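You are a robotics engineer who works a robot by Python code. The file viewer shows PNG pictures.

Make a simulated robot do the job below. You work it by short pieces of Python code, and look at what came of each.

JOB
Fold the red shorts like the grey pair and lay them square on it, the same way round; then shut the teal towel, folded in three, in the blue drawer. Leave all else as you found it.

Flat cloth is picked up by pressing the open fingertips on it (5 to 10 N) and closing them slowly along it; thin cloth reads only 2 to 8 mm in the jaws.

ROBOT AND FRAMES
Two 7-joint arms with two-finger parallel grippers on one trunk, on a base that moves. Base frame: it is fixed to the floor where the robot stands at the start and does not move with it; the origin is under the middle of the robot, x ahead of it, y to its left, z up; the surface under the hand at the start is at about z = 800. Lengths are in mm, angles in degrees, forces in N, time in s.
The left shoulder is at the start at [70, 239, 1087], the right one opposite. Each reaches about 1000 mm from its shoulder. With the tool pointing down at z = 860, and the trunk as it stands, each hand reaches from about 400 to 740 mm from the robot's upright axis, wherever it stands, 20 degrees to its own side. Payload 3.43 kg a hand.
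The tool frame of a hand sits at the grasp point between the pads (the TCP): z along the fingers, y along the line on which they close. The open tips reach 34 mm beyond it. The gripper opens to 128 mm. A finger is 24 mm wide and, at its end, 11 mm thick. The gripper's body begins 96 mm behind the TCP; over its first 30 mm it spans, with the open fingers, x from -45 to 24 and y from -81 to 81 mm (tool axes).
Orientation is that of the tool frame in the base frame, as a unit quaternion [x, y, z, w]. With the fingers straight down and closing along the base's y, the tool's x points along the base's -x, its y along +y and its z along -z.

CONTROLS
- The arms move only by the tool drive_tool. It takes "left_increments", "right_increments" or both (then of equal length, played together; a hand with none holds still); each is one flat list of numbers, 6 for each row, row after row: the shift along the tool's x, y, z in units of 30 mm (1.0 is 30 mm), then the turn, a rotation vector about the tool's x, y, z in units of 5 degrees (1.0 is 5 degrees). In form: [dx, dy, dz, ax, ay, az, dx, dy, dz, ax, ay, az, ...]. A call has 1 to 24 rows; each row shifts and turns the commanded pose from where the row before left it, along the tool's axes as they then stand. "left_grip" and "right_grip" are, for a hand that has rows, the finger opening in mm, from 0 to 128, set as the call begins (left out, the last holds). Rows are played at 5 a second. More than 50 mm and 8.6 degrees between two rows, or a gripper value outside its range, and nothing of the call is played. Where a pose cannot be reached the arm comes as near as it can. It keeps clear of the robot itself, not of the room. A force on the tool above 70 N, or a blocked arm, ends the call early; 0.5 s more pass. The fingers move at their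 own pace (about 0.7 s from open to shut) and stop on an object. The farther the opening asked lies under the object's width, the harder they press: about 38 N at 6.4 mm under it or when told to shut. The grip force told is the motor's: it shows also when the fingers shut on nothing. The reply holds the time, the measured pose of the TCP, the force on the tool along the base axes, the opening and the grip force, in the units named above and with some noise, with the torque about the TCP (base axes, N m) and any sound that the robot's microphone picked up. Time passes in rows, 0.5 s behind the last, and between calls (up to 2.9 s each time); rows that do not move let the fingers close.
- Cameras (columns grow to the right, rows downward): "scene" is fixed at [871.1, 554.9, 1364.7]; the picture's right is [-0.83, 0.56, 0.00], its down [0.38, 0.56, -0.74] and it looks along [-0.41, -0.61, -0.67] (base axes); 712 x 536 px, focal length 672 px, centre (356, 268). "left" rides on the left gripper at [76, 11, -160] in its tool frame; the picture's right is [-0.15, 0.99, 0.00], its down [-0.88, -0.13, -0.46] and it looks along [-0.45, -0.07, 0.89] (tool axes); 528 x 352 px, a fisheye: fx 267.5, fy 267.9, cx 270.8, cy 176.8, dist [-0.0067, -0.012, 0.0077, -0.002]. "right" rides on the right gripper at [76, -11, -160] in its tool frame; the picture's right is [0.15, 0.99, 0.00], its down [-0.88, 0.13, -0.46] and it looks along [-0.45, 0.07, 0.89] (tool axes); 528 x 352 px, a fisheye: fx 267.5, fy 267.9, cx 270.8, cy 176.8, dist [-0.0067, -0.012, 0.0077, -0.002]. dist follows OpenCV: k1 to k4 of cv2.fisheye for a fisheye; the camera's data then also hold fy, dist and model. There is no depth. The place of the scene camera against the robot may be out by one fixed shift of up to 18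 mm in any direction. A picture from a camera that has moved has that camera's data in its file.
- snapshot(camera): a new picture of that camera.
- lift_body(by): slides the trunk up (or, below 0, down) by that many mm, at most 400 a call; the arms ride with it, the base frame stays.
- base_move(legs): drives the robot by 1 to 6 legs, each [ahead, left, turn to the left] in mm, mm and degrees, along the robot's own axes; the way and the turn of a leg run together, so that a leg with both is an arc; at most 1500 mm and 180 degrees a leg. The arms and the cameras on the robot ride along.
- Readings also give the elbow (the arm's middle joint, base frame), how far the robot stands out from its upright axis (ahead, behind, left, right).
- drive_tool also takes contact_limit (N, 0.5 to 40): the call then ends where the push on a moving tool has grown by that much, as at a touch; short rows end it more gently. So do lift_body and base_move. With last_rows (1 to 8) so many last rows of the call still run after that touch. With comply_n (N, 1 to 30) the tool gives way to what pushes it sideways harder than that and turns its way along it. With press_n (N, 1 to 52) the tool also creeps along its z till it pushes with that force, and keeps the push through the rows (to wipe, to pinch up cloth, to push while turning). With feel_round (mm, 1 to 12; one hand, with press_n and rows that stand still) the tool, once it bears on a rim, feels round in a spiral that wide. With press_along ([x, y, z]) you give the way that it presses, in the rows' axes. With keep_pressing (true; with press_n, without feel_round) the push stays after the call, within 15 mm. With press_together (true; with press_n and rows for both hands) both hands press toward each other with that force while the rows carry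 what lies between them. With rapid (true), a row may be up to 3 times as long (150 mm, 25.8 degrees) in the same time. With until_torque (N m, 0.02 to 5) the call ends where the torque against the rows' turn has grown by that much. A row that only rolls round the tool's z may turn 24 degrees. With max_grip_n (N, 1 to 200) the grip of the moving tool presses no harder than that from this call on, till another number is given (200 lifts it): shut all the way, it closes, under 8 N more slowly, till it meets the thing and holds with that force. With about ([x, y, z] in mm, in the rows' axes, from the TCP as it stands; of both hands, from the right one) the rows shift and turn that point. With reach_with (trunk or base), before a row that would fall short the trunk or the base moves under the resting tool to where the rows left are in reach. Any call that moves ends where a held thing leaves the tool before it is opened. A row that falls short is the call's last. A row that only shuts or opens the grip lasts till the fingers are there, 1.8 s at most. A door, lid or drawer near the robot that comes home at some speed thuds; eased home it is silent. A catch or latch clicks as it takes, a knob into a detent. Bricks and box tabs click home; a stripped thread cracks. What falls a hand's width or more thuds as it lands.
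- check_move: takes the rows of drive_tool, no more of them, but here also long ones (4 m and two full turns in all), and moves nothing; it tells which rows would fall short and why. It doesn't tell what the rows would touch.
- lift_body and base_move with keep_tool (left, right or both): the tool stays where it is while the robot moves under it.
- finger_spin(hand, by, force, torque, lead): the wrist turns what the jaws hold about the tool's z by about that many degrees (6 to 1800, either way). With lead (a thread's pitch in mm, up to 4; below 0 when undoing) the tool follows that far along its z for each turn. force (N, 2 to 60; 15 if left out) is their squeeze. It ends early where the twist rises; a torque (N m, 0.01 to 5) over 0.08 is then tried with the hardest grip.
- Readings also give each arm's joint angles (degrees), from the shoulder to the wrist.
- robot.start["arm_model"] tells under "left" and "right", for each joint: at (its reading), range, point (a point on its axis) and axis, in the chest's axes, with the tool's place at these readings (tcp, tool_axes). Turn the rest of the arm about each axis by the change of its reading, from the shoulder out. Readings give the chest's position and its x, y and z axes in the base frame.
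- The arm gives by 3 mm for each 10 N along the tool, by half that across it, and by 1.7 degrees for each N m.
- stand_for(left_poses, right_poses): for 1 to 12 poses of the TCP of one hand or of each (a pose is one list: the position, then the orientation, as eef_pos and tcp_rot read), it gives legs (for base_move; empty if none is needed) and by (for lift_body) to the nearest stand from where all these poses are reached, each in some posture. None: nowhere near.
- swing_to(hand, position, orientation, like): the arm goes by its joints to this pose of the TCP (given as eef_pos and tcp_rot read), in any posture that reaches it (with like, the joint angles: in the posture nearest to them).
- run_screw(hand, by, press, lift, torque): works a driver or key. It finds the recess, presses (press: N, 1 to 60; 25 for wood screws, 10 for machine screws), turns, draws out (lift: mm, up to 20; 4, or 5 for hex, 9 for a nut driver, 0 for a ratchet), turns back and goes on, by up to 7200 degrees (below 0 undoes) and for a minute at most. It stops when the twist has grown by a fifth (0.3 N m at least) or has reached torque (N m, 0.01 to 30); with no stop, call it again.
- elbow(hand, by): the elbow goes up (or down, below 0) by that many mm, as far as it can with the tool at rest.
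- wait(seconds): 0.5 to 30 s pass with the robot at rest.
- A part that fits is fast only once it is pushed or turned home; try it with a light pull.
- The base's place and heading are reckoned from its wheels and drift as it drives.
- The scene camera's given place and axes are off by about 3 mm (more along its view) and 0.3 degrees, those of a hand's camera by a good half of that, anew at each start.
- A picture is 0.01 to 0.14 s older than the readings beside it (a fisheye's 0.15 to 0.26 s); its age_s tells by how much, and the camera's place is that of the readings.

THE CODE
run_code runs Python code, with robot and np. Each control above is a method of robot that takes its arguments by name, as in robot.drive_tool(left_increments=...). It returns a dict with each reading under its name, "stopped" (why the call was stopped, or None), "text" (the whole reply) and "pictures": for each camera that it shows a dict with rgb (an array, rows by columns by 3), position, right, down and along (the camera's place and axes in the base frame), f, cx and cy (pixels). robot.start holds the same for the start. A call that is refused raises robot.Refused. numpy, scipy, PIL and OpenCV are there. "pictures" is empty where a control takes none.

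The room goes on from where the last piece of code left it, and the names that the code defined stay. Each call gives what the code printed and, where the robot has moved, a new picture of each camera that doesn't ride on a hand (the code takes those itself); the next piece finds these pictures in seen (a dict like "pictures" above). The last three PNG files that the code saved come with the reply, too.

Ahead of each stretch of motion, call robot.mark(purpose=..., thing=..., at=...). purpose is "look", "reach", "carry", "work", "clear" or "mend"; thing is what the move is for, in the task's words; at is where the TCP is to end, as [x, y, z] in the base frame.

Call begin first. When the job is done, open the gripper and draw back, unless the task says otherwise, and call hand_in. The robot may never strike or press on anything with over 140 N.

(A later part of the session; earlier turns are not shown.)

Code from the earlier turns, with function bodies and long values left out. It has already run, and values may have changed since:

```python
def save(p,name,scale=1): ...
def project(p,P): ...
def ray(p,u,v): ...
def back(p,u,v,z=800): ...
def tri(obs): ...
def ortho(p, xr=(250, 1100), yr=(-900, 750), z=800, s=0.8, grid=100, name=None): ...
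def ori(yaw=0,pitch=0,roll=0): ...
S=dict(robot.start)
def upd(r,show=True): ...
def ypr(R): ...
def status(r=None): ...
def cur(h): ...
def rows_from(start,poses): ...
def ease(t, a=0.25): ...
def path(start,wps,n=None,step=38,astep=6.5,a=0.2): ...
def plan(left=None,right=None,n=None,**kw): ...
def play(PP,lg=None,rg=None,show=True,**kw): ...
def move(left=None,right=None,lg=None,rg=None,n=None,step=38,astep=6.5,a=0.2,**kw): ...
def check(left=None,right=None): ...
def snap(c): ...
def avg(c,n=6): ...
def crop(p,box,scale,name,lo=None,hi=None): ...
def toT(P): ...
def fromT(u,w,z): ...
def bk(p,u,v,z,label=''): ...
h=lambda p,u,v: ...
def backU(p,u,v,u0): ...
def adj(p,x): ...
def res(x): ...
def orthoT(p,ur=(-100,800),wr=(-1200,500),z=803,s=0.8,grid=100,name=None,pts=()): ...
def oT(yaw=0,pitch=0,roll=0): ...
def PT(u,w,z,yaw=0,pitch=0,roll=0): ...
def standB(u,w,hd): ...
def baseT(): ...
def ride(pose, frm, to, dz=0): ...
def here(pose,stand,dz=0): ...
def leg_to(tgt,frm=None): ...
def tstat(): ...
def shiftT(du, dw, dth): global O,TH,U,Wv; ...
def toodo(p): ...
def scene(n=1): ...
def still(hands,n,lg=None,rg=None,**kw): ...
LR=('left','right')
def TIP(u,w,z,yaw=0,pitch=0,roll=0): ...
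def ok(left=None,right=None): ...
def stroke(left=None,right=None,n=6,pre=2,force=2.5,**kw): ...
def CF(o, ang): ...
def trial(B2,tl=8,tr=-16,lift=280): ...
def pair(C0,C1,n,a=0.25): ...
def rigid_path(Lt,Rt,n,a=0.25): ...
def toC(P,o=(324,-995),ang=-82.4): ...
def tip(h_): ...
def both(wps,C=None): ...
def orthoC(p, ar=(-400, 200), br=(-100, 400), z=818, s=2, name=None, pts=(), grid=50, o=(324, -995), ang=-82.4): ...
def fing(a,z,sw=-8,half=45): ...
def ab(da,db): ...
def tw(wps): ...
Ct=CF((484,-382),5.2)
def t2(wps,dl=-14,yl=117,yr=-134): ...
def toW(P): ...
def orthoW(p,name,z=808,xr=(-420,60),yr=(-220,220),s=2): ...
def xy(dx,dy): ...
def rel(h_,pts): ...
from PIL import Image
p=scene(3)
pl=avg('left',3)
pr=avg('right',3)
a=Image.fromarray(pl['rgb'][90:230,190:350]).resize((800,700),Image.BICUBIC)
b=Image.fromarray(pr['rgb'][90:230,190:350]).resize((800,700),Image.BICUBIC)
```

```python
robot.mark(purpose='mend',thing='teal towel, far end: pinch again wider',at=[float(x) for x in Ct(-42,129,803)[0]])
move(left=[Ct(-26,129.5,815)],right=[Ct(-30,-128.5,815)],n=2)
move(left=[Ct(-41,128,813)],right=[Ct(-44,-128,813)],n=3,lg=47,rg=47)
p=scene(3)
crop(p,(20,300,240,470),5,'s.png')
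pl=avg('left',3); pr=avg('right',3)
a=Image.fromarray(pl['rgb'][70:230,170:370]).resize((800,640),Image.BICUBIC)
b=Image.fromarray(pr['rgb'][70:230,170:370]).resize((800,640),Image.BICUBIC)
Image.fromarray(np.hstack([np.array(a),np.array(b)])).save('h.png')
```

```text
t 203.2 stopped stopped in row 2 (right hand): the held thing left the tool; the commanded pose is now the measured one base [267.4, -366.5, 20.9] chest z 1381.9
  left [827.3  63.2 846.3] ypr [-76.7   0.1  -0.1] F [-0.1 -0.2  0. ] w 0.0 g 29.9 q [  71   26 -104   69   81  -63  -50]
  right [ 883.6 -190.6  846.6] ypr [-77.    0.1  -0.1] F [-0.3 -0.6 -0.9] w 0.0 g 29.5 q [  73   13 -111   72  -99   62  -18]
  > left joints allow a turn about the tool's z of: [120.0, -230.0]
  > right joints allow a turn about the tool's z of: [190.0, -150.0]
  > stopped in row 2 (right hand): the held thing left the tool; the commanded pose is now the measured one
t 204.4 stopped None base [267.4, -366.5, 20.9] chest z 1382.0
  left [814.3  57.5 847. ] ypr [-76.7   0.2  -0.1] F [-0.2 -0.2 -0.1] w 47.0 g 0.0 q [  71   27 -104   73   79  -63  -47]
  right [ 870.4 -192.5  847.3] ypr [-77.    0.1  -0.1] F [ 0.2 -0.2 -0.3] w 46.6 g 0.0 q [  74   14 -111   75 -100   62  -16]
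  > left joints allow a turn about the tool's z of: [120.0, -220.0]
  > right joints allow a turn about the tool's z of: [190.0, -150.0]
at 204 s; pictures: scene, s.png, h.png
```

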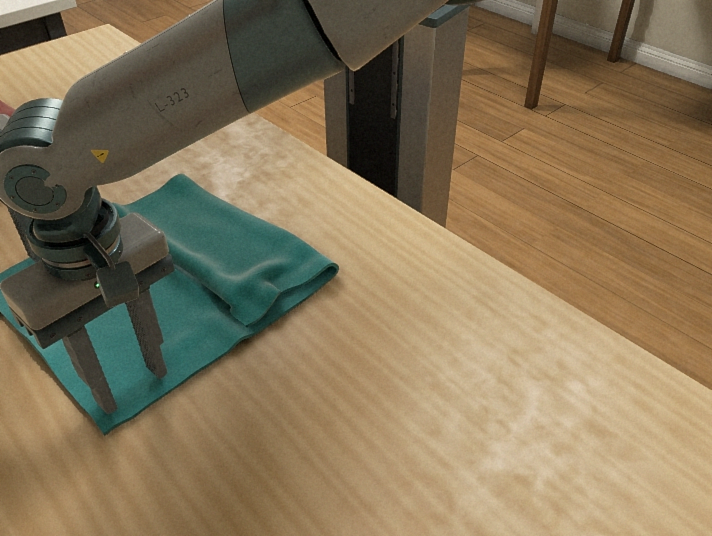

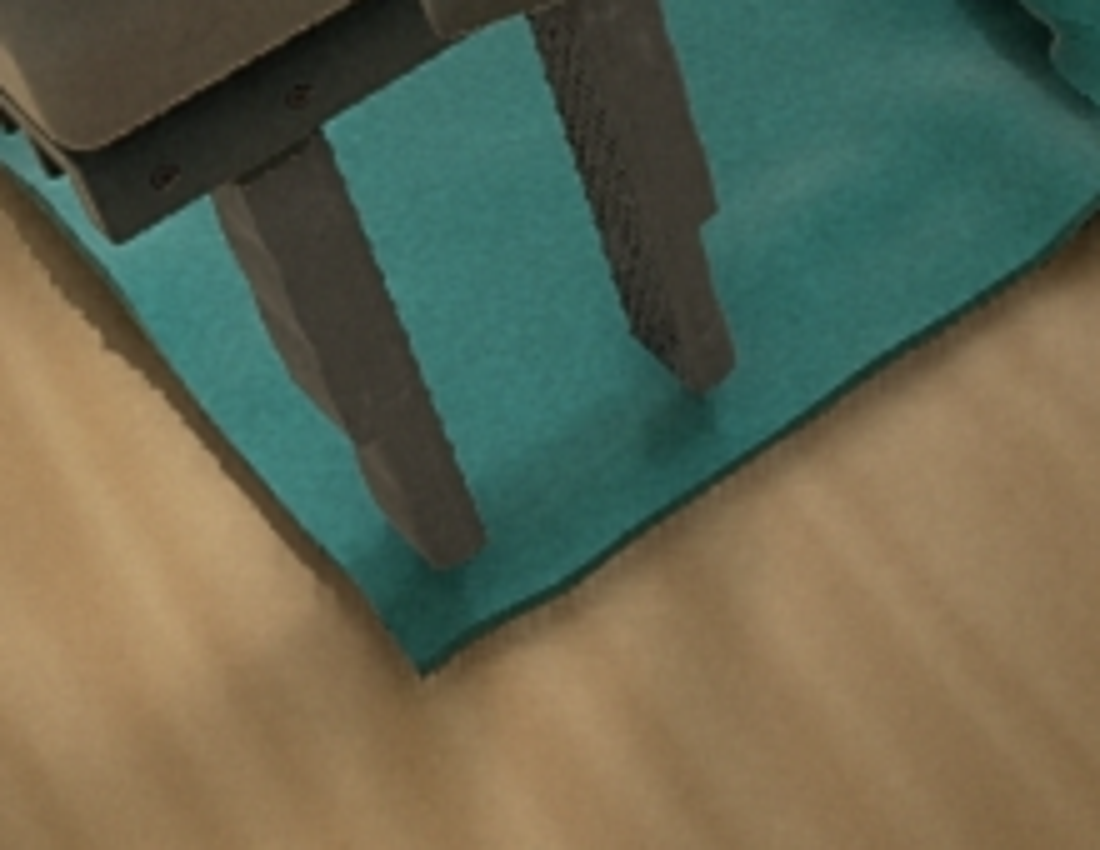

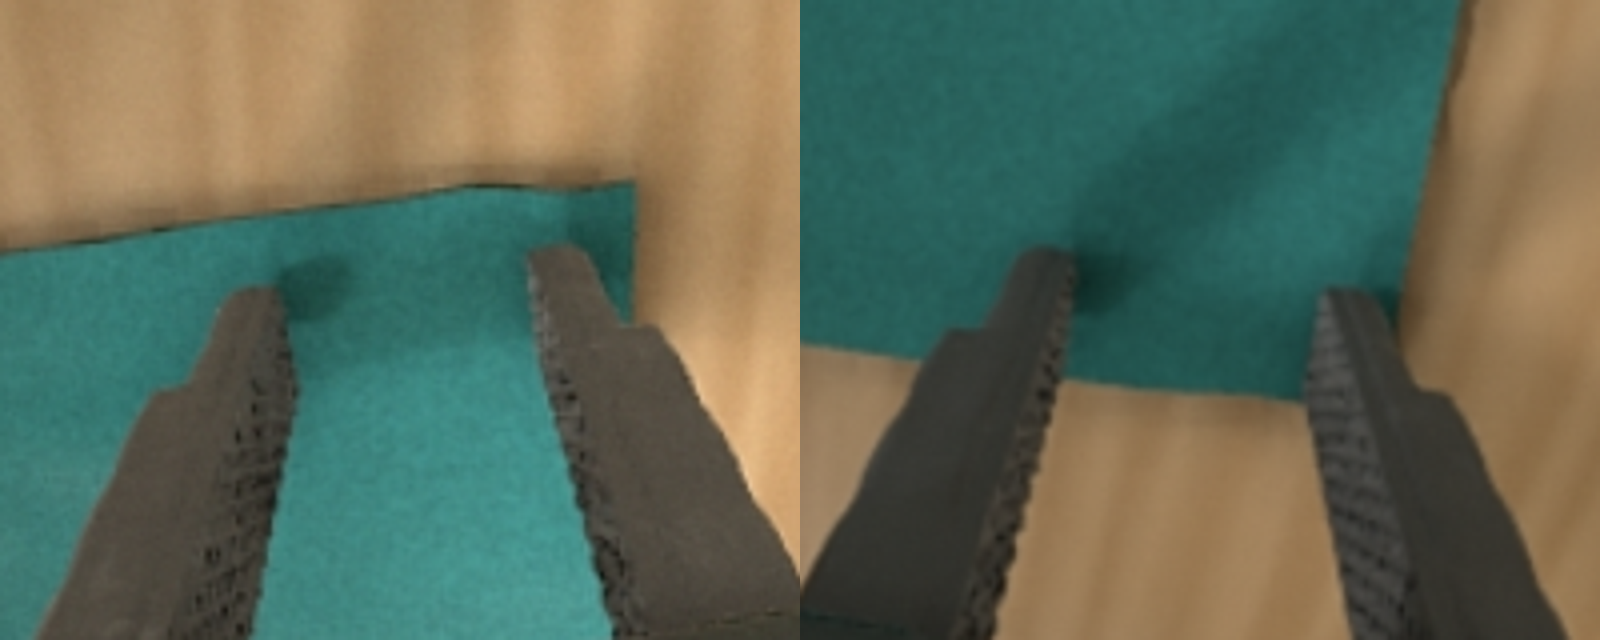

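```python
robot.mark(purpose='reach',thing='teal towel, far end',at=[float(x) for x in Ct(-41,128,803)[0]])
still(LR,6,press_n=9,keep_pressing=True)
still(LR,7,lg=0,rg=0,press_n=8,max_grip_n=38)
p=scene(3)
crop(p,(20,300,240,470),5,'s.png')
pl=avg('left',3); pr=avg('right',3)
a=Image.fromarray(pl['rgb'][70:230,170:370]).resize((800,640),Image.BICUBIC)
b=Image.fromarray(pr['rgb'][70:230,170:370]).resize((800,640),Image.BICUBIC)
Image.fromarray(np.hstack([np.array(a),np.array(b)])).save('h.png')
```

```text
t 205.8 stopped None base [267.4, -366.5, 20.9] chest z 1382.3
  left [814.6  56.6 837.6] ypr [-76.7   0.    0.2] F [-0.5  0.2 11. ] w 47.0 g 0.1 q [  70   26 -104   71   79  -62  -48]
  right [ 870.7 -192.6  837.4] ypr [-76.5  -0.1   0.1] F [-1.8 -1.7  9.7] w 46.6 g 0.0 q [  72   13 -111   73 -101   61  -17]
  > left joints allow a turn about the tool's z of: [120.0, -230.0]
  > right joints allow a turn about the tool's z of: [190.0, -150.0]
t 212.2 stopped None base [267.4, -366.5, 20.9] chest z 1382.0
  left [815.4  56.4 837.7] ypr [-76.7   0.1   0.2] F [ 0.8 -0.9  8.2] w 4.6 g 23.8 q [  70   27 -104   71   78  -62  -48]
  right [ 870.1 -192.1  837.6] ypr [-76.4  -0.5   0.2] F [-1.6  0.4  7.5] w 7.1 g 5.4 q [  72   13 -111   73 -101   61  -17]
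  > left joints allow a turn about the tool's z of: [120.0, -230.0]
  > right joints allow a turn about the tool's z of: [190.0, -150.0]
at 212 s; pictures: scene, s.png, h.png
```

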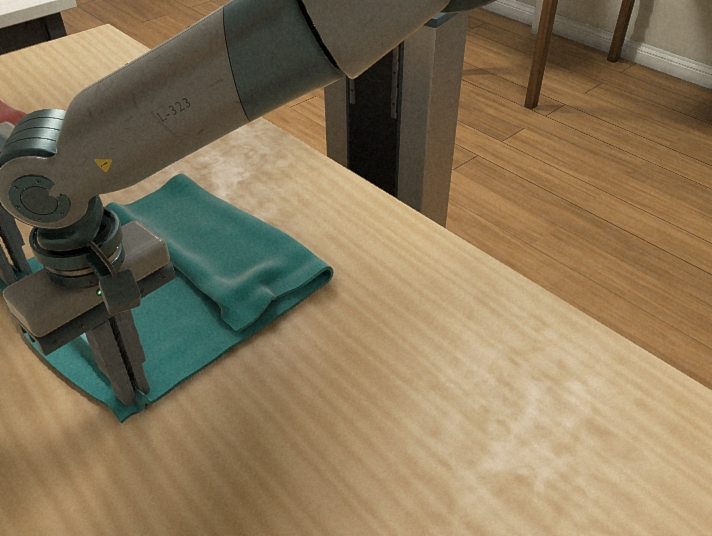

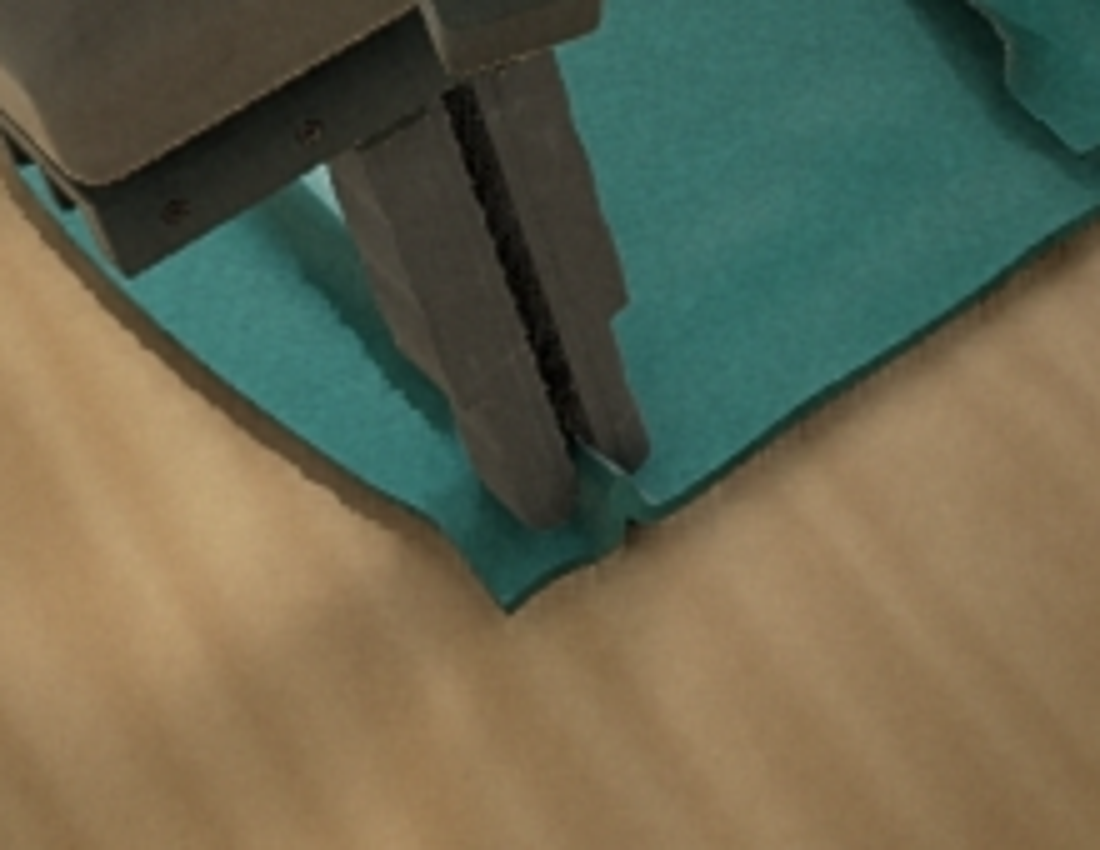

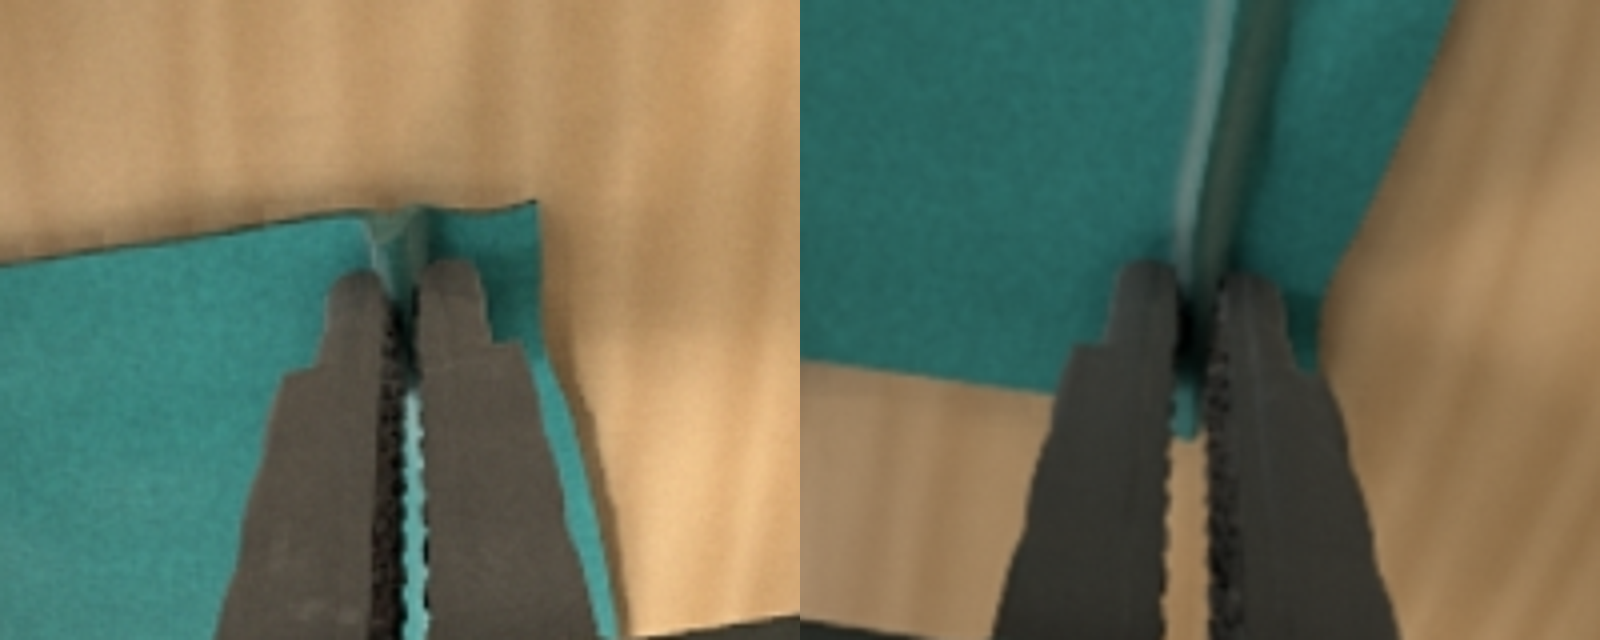

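```python
robot.mark(purpose='work',thing='teal towel: fold the far third over',at=[float(x) for x in Ct(-275,128,826)[0]])
still(LR,2,lg=0,rg=0,max_grip_n=200)
if S['left_gripper_width' if 'left_gripper_width' in S else list(S)[0]] is not None: pass
L=[Ct(-42,129,822),Ct(-58,129,868,swing=3),Ct(-110,129,903,swing=8)]
R=[Ct(-42,-129,822),Ct(-54,-129,870,swing=3),Ct(-108,-129,906,swing=8)]
print(check(L,R))
```

```text
t 212.7 stopped None base [267.4, -366.5, 20.9] chest z 1382.0
  left [815.4  56.4 837.7] ypr [-76.7   0.1   0.2] F [ 0.8 -0.7  8.4] w 4.6 g 24.1 q [  70   27 -104   71   79  -62  -48]
  right [ 870.1 -192.1  837.6] ypr [-76.4  -0.4   0.1] F [-1.5  0.2  7.4] w 7.1 g 4.6 q [  72   13 -111   73 -101   61  -17]
  > left joints allow a turn about the tool's z of: [120.0, -230.0]
  > right joints allow a turn about the tool's z of: [190.0, -150.0]
every row is in reach
{'stopped': None, 'text': 'every row is in reach', 'every row is in reach': '', 'pictures': {}}
at 213 s; pictures: scene
```

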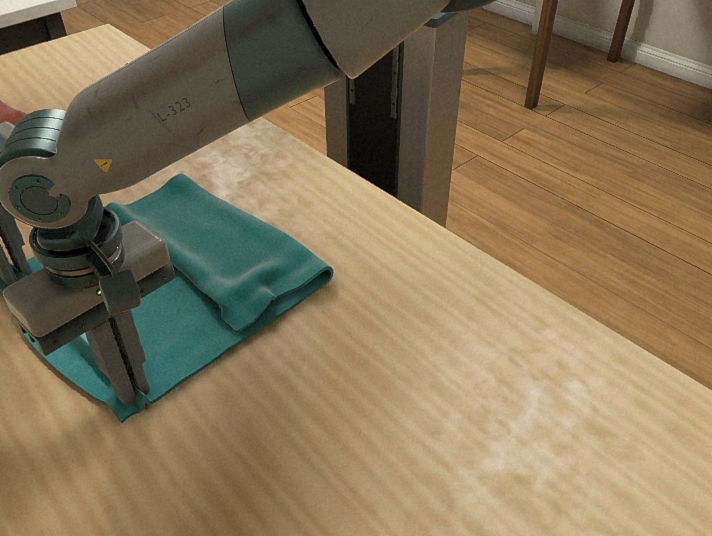

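```python
print(S['text'])
p=scene(3); orthoW(p,'ow.png')
```

```text
time: 212.7
left_eef_pos: [815.4, 56.4, 837.7]
left_tcp_rot: [0.62, 0.784, 0.001, 0.002]
left_force: [0.8, -0.7, 8.4]
left_mean force: [0.81, -0.88, 8.29]
left_wrist_torque: [0.06, -0.09, 0.01]
left_gripper_width: 4.6
left_grip_force: 24.1
left_joint angles: [69.6, 26.6, -104.1, 71.2, 78.6, -62.3, -47.6]
left_elbow: [537.0, 170.0, 1237.0]
right_eef_pos: [870.1, -192.1, 837.6]
right_tcp_rot: [0.618, 0.786, 0.003, -0.002]
right_force: [-1.5, 0.2, 7.4]
right_mean force: [-1.47, 0.21, 7.6]
right_wrist_torque: [0.11, 0.03, -0.01]
right_gripper_width: 7.1
right_grip_force: 4.6
right_joint angles: [72.4, 13.4, -111.4, 73.3, -100.9, 60.8, -17.0]
right_elbow: [817.0, -485.0, 1243.0]
left joints allow a turn about the tool's z of: [120.0, -230.0]
right joints allow a turn about the tool's z of: [190.0, -150.0]
trunk travel left (down, up): [-862.0, 78.0]
robot x, y, heading: [267.4, -366.5, 20.9]
stands out: [730.0, 300.0, 490.0, 390.0]
chest position: [272.0, -360.2, 1382.0]
chest axes: [[0.9354, 0.3536, -0.0033], [-0.3536, 0.9354, -0.0004], [0.003, 0.0015, 1.0]]
at 213 s; pictures: ow.png
```

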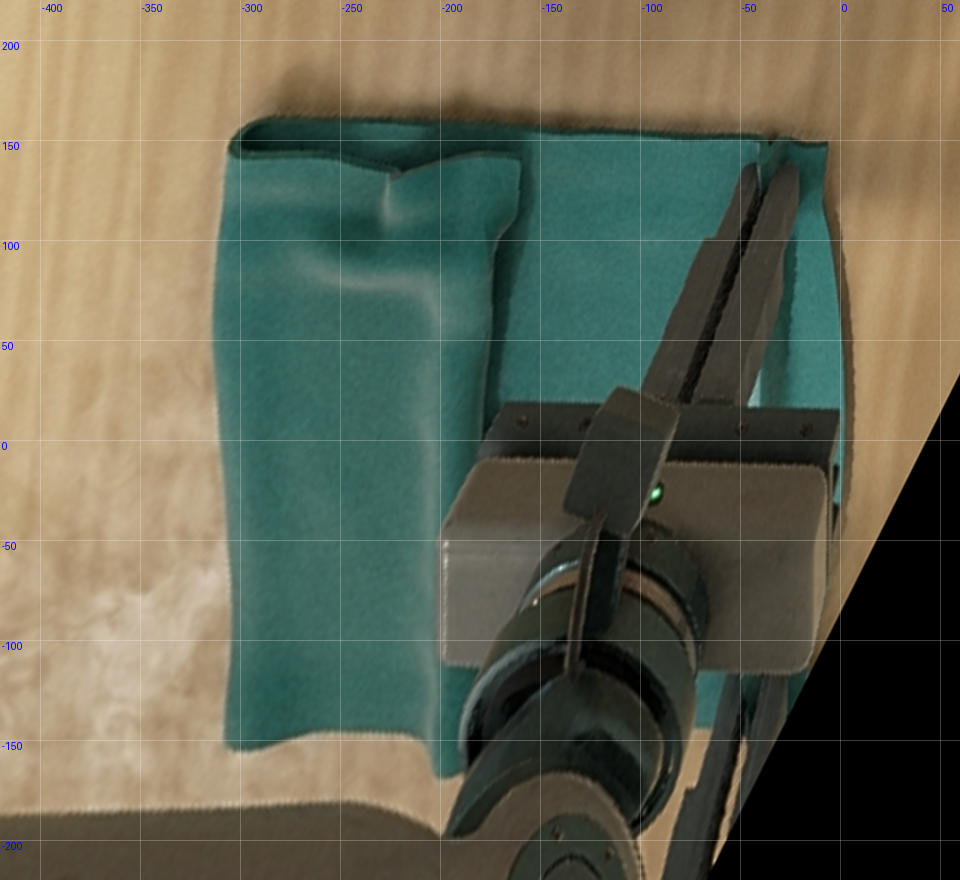

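```python
still(LR,4,lg=0,rg=0,max_grip_n=60)
```

```text
t 213.6 stopped None base [267.4, -366.5, 20.9] chest z 1382.0
  left [815.5  56.4 837.7] ypr [-76.7   0.1   0.2] F [ 0.6 -0.5  8.4] w 4.6 g 23.2 q [  70   27 -104   71   79  -62  -48]
  right [ 870.1 -192.   837.6] ypr [-76.4  -0.4   0.1] F [-1.7 -0.1  7.9] w 7.1 g 4.5 q [  72   13 -111   73 -101   61  -17]
  > left joints allow a turn about the tool's z of: [120.0, -230.0]
  > right joints allow a turn about the tool's z of: [190.0, -150.0]
at 214 s; pictures: scene
```

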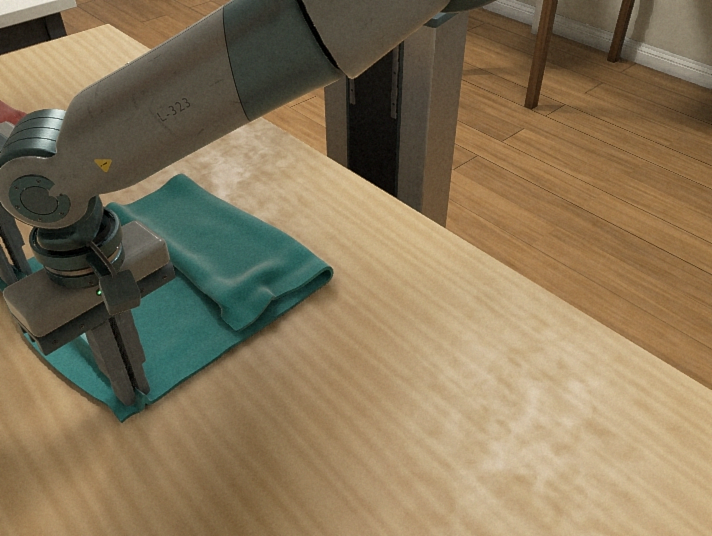

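```python
still(['right'],4,rg=12,max_grip_n=200)
still(['right'],4,rg=0)
```

```text
t 220.3 stopped None base [267.4, -366.5, 20.9] chest z 1382.0
  left [815.5  56.4 837.6] ypr [-76.7   0.1   0.2] F [ 0.4 -0.7  8.9] w 4.6 g 24.0 q [  70   27 -104   71   78  -62  -48]
  right [ 870.4 -192.5  838.8] ypr [-76.4  -0.4   0.1] F [ 0.  -0.4  1.4] w 12.2 g 0.1 q [  72   14 -111   74 -101   61  -17]
  > right joints allow a turn about the tool's z of: [190.0, -150.0]
t 226.1 stopped None base [267.4, -366.5, 20.9] chest z 1382.0
  left [815.5  56.4 837.6] ypr [-76.7   0.1   0.2] F [ 0.1 -0.6  9.3] w 4.6 g 24.2 q [  70   27 -104   71   78  -62  -48]
  right [ 869.8 -192.3  838.6] ypr [-76.4  -0.4   0.1] F [ 0.7 -0.8  1.7] w 5.2 g 10.7 q [  72   14 -111   74 -101   61  -17]
  > right joints allow a turn about the tool's z of: [190.0, -150.0]
at 226 s; pictures: scene
```

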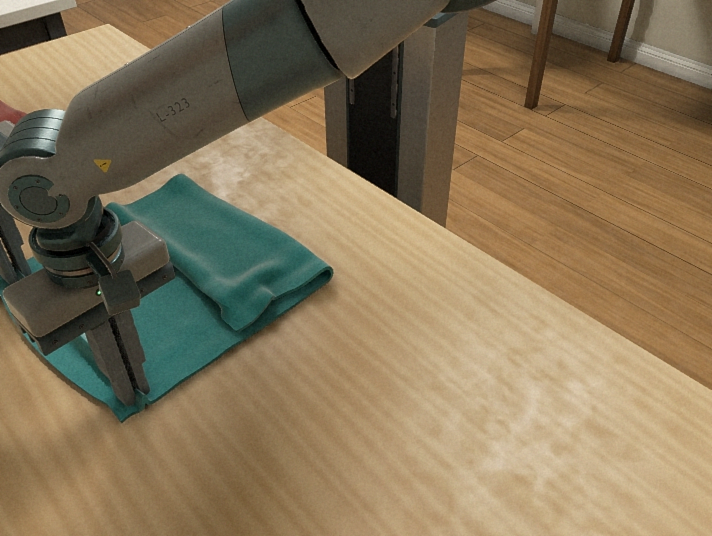

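```python
robot.mark(purpose='work',thing='teal towel: fold the far third over',at=[float(x) for x in Ct(-275,128,826)[0]])
L=[Ct(-44,129,822),Ct(-62,129,866,swing=3),Ct(-125,129,898,swing=8)]
R=[Ct(-44,-129,822),Ct(-58,-129,868,swing=3),Ct(-125,-129,902,swing=8)]
move(L,R,step=22)
p=scene(3)
crop(p,(20,130,380,440),3,'s.png')
pl=avg('left',3); pr=avg('right',3)
Image.fromarray(np.hstack([pl['rgb'],pr['rgb']])).resize((1584,528),Image.BICUBIC).save('h.png')
```

```text
t 228.4 stopped None base [267.4, -366.5, 20.9] chest z 1381.9
  left [727.3  38.8 927.9] ypr [-76.6   0.1   7.7] F [ 0.7 -1.5  0. ] w 4.4 g 23.9 q [  76   42 -105  107   64  -66  -24]
  right [ 787.9 -212.4  930.6] ypr [-76.9   0.4   8. ] F [-0.5  0.4 -0.6] w 5.0 g 10.2 q [  81   19 -113  105 -115   70   12]
  > left joints allow a turn about the tool's z of: [160.0, -240.0]
  > right joints allow a turn about the tool's z of: [200.0, -190.0]
at 229 s; pictures: scene, s.png, h.png
```

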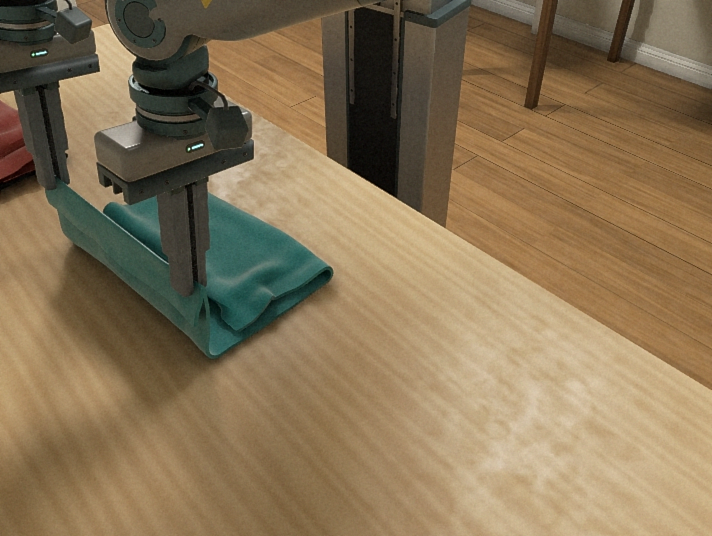

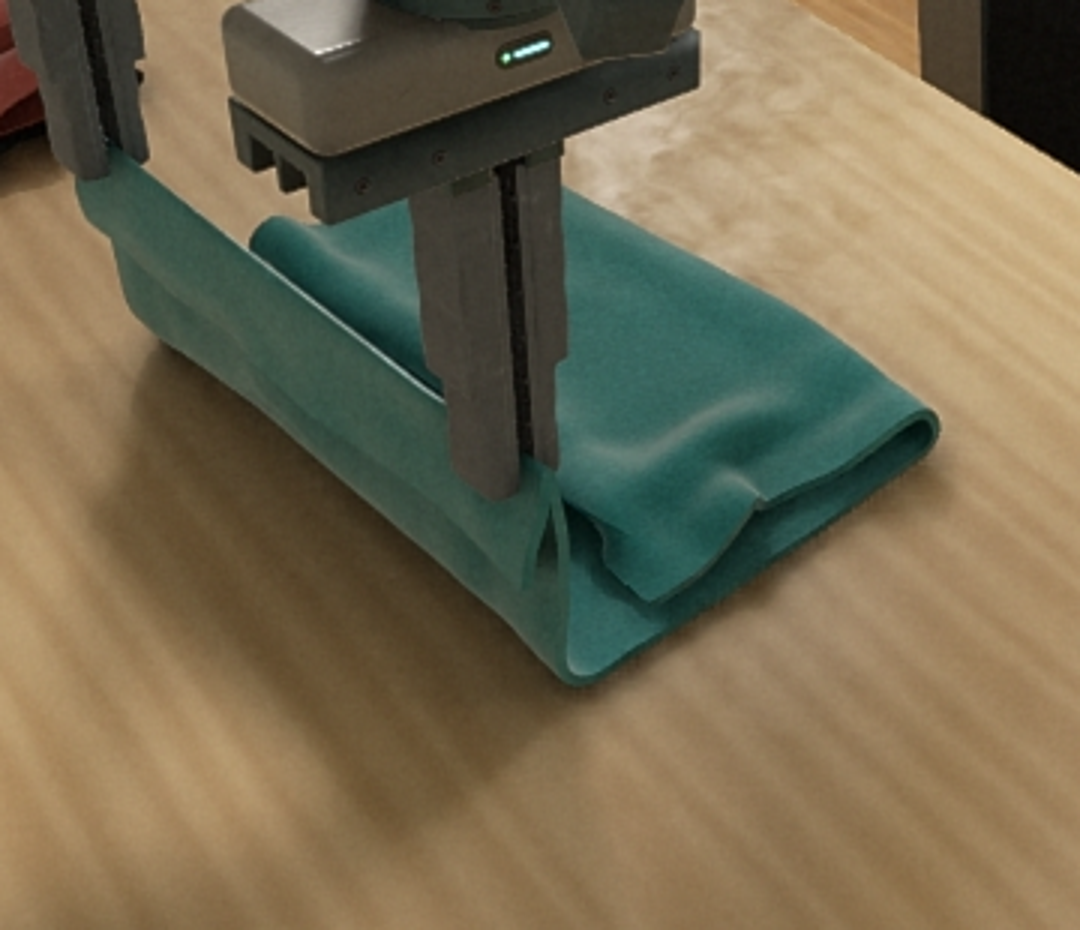

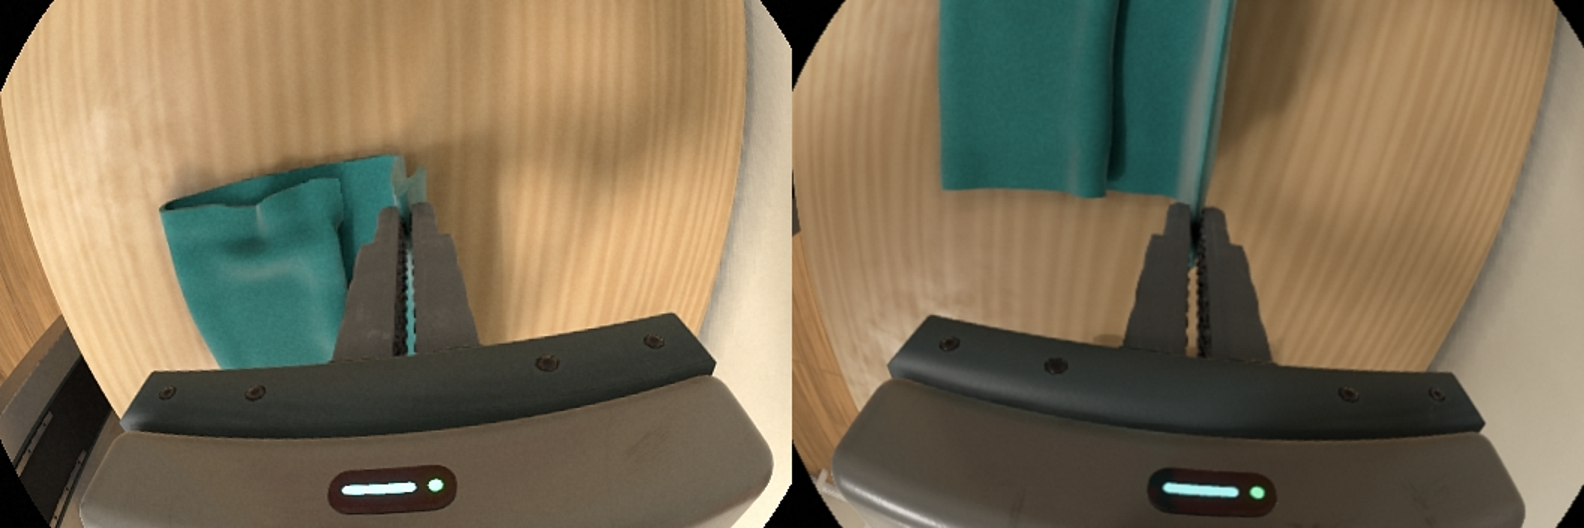

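```python
def onY(p,u,v,y):
    a=toW(back(p,u,v,800)); b=toW(back(p,u,v,900)); t=(y-a[1])/(b[1]-a[1]); return (a+t*(b-a)).round(0)
c=lambda x,y:(20+x/3-.33,130+y/3-.33)
for nm,q in dict(bend=(578,684),bend2=(566,660),corner=(522,590),crest=(555,478),fold1=(938,425),e1=(655,602),base=(750,565)).items():
    print(nm,onY(p,*c(*q),151),toW(back(p,*c(*q),804)).round(0))
orthoW(pr,'or.png',z=812); orthoW(pl,'ol.png',z=812)
print(toW(tip('left')),toW(tip('right')))
```

```text
bend [-118.  151.  808.] [-119.  148.  804.]
bend2 [-115.  151.  823.] [-124.  136.  804.]
corner [-105.  151.  867.] [-134.   97.  804.]
crest [-126.  151.  904.] [-181.   58.  804.]
fold1 [-304.  151.  805.] [-304.  150.  804.]
e1 [-155.  151.  820.] [-164.  138.  804.]
base [-200.  151.  804.] [-200.  151.  804.]
[-125.7  130.   894.2] [-124.3 -128.6  896.9]
at 229 s; pictures: or.png, ol.png
```

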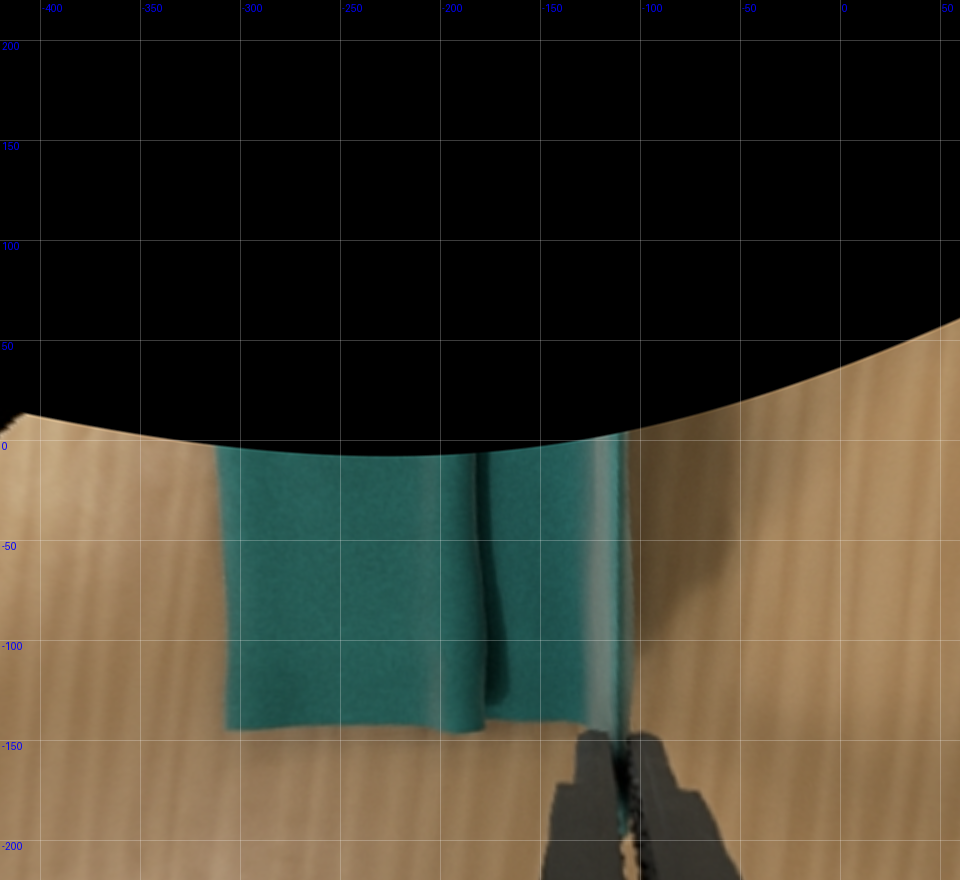

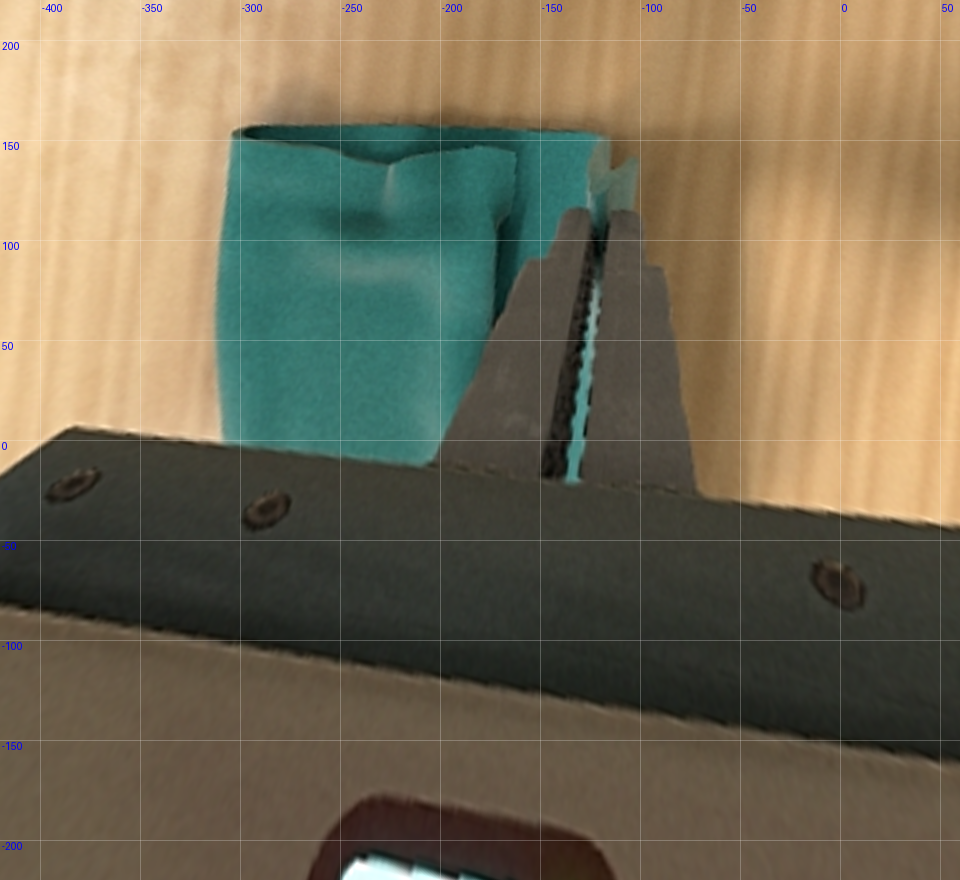

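```python
L=[Ct(-172,129,893,swing=12),Ct(-215,129,868,swing=15),Ct(-245,129,836,swing=15)]
R=[Ct(-172,-129,895,swing=12),Ct(-216,-129,870,swing=15),Ct(-247,-129,838,swing=15)]
if ok(L,R):
    move(L,R,step=22)
p=scene(3)
crop(p,(60,130,380,380),3.5,'s.png')
pl=avg('left',3); pr=avg('right',3)
Image.fromarray(np.hstack([pl['rgb'],pr['rgb']])).resize((1584,528),Image.BICUBIC).save('h.png')
orthoW(p,'ow.png',z=812)
```

```text
every row is in reach
t 231.7 stopped None base [267.4, -366.5, 20.9] chest z 1381.4
  left [607.  10. 869.] ypr [-76.7  -0.1  15. ] F [-0.1 -1.2  1.5] w 4.4 g 23.2 q [  64   49 -110  124   34  -68   -5]
  right [ 664.2 -242.   871.2] ypr [-76.8   0.1  14.7] F [-0.6  0.2 -0.3] w 5.0 g 10.1 q [  71   14 -120  119 -137   80   37]
  > left joints allow a turn about the tool's z of: [190.0, -280.0]
  > right joints allow a turn about the tool's z of: [180.0, -230.0]
Traceback (most recent call last):
  File "code81", line 6, in <module>
    crop(p,(60,130,380,380),3.5,'s.png')
    ~~~~^^^^^^^^^^^^^^^^^^^^^^^^^^^^^^^^
  File "code6", line 11, in crop
    im=Image.fromarray(a.astype(np.uint8)).resize(((box[2]-box[0])*scale,(box[3]-box[1])*scale),Image.BICUBIC); im.save(name); return im
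TypeError: 'float' object cannot be interpreted as an integer
at 232 s; pictures: scene
```

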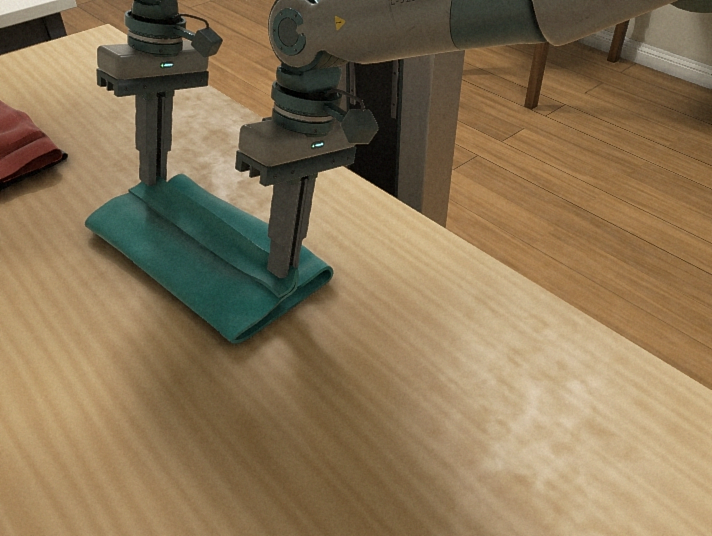

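```python
crop(p,(70,150,350,360),4,'s.png')
pl=avg('left',3); pr=avg('right',3)
Image.fromarray(np.hstack([pl['rgb'],pr['rgb']])).resize((1584,528),Image.BICUBIC).save('h.png')
orthoW(p,'ow.png',z=812)
```

```text
at 232 s; pictures: s.png, h.png, ow.png
```

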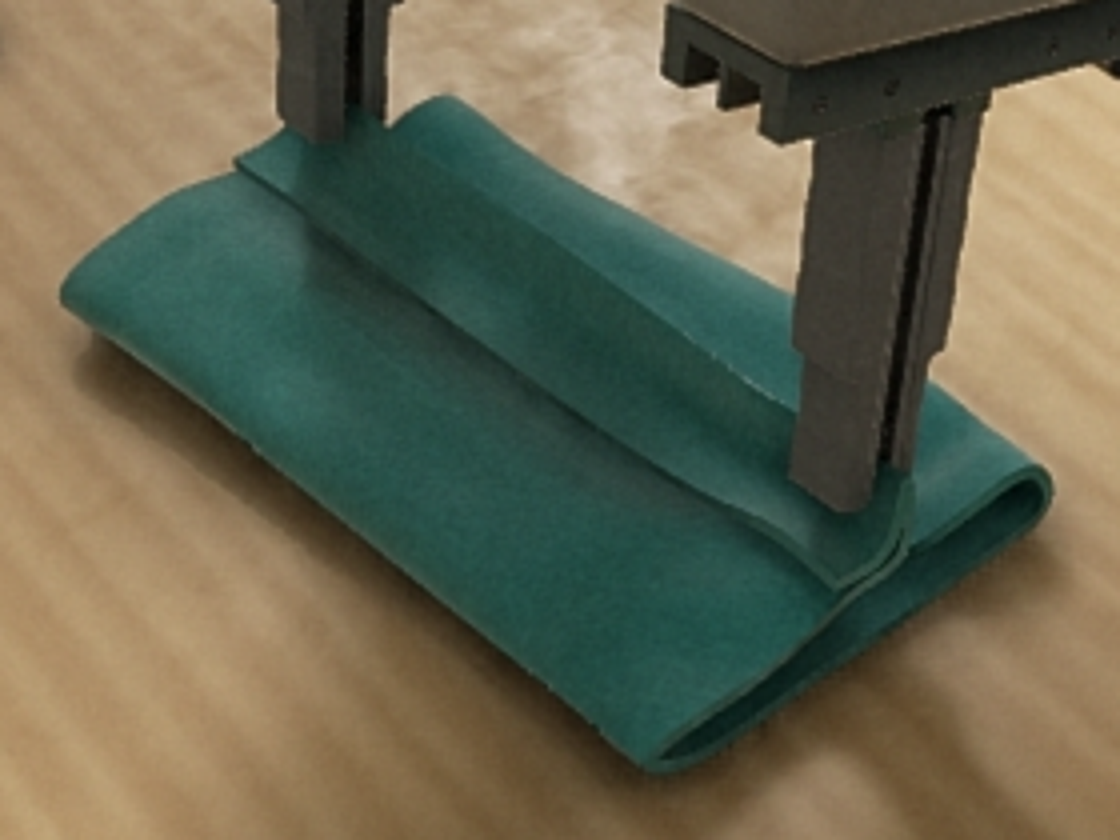

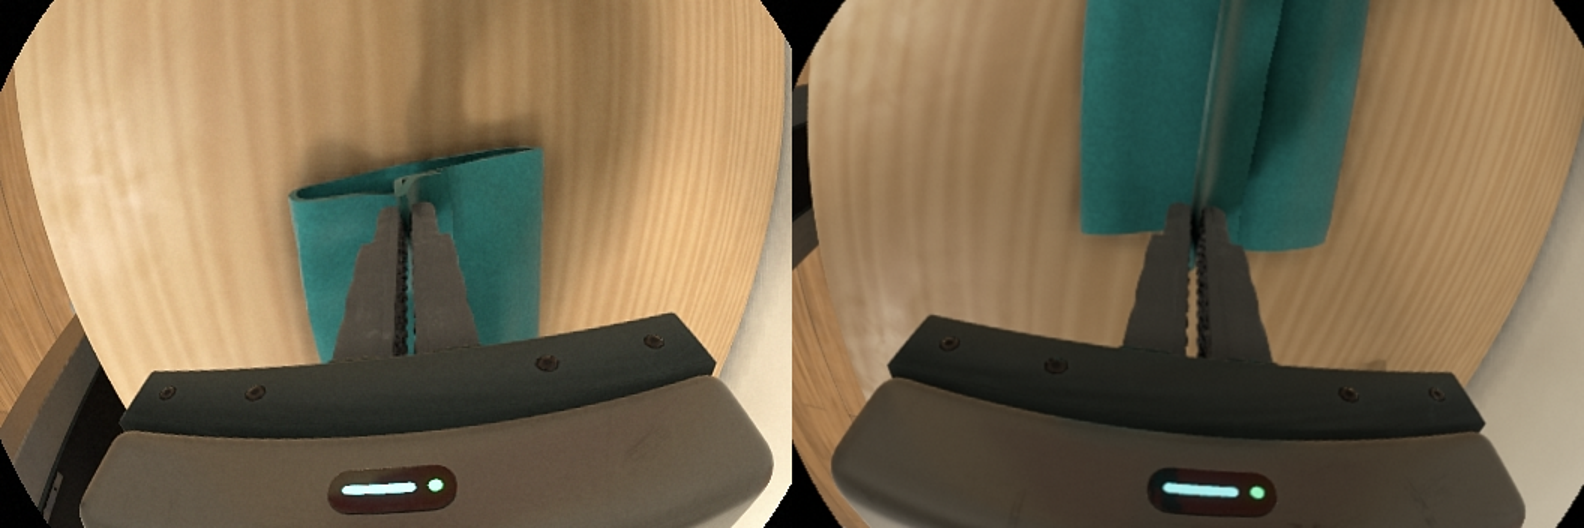

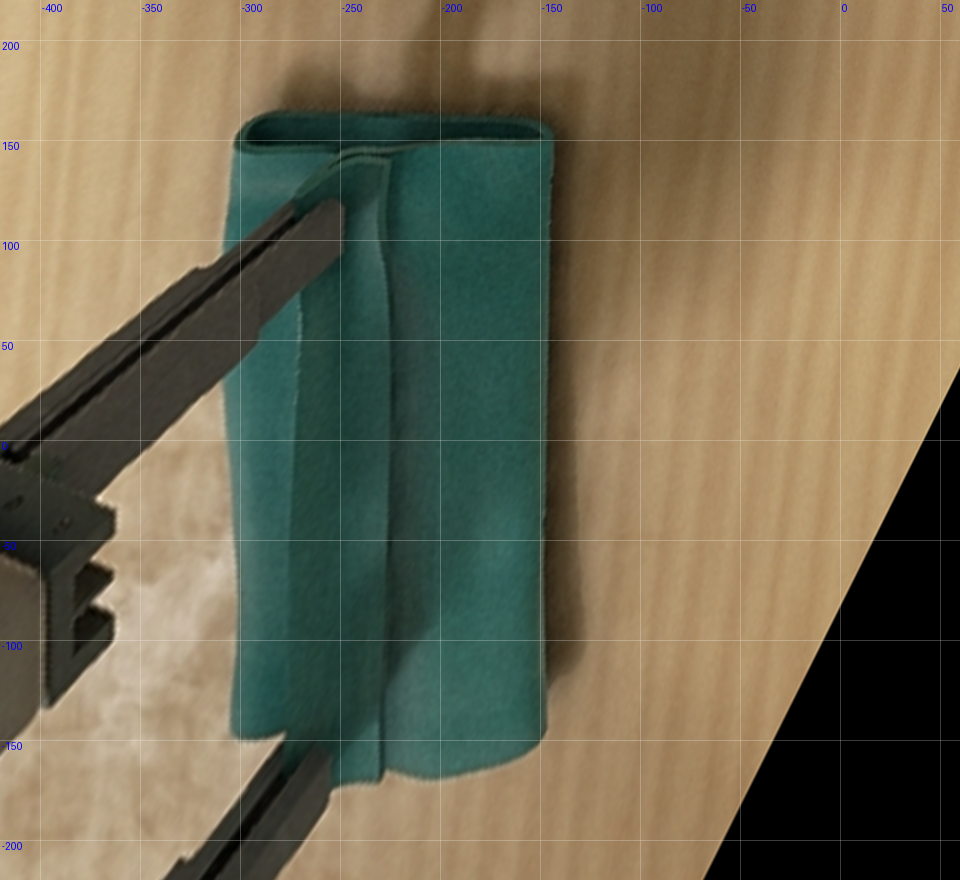

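```python
robot.mark(purpose='work',thing='teal towel: let go and turn the end out flat',at=[float(x) for x in Ct(-245,122,842)[0]])
move([Ct(-246,124,844,swing=0)],[Ct(-248,-124,846,swing=0)],n=4,lg=84,rg=84)
p=scene(3)
crop(p,(70,150,350,360),4,'s.png')
pl=avg('left',3); pr=avg('right',3)
Image.fromarray(np.hstack([pl['rgb'],pr['rgb']])).resize((1584,528),Image.BICUBIC).save('h.png')
orthoW(p,'ow.png',z=822)
```

```text
t 233.1 stopped None base [267.4, -366.5, 20.9] chest z 1381.4
  left [616.1   6.3 877.5] ypr [-76.8  -0.1   0.2] F [-0.5  0.   0.2] w 84.2 g 0.0 q [  70   44 -110  116   59  -68  -17]
  right [ 671.4 -236.1  879.5] ypr [-76.8  -0.1   0.2] F [-0.3 -0.9 -0.8] w 84.0 g 0.0 q [  73   16 -116  112 -118   70   22]
  > left joints allow a turn about the tool's z of: [170.0, -230.0]
  > right joints allow a turn about the tool's z of: [190.0, -210.0]
at 233 s; pictures: scene, s.png, h.png, ow.png
```

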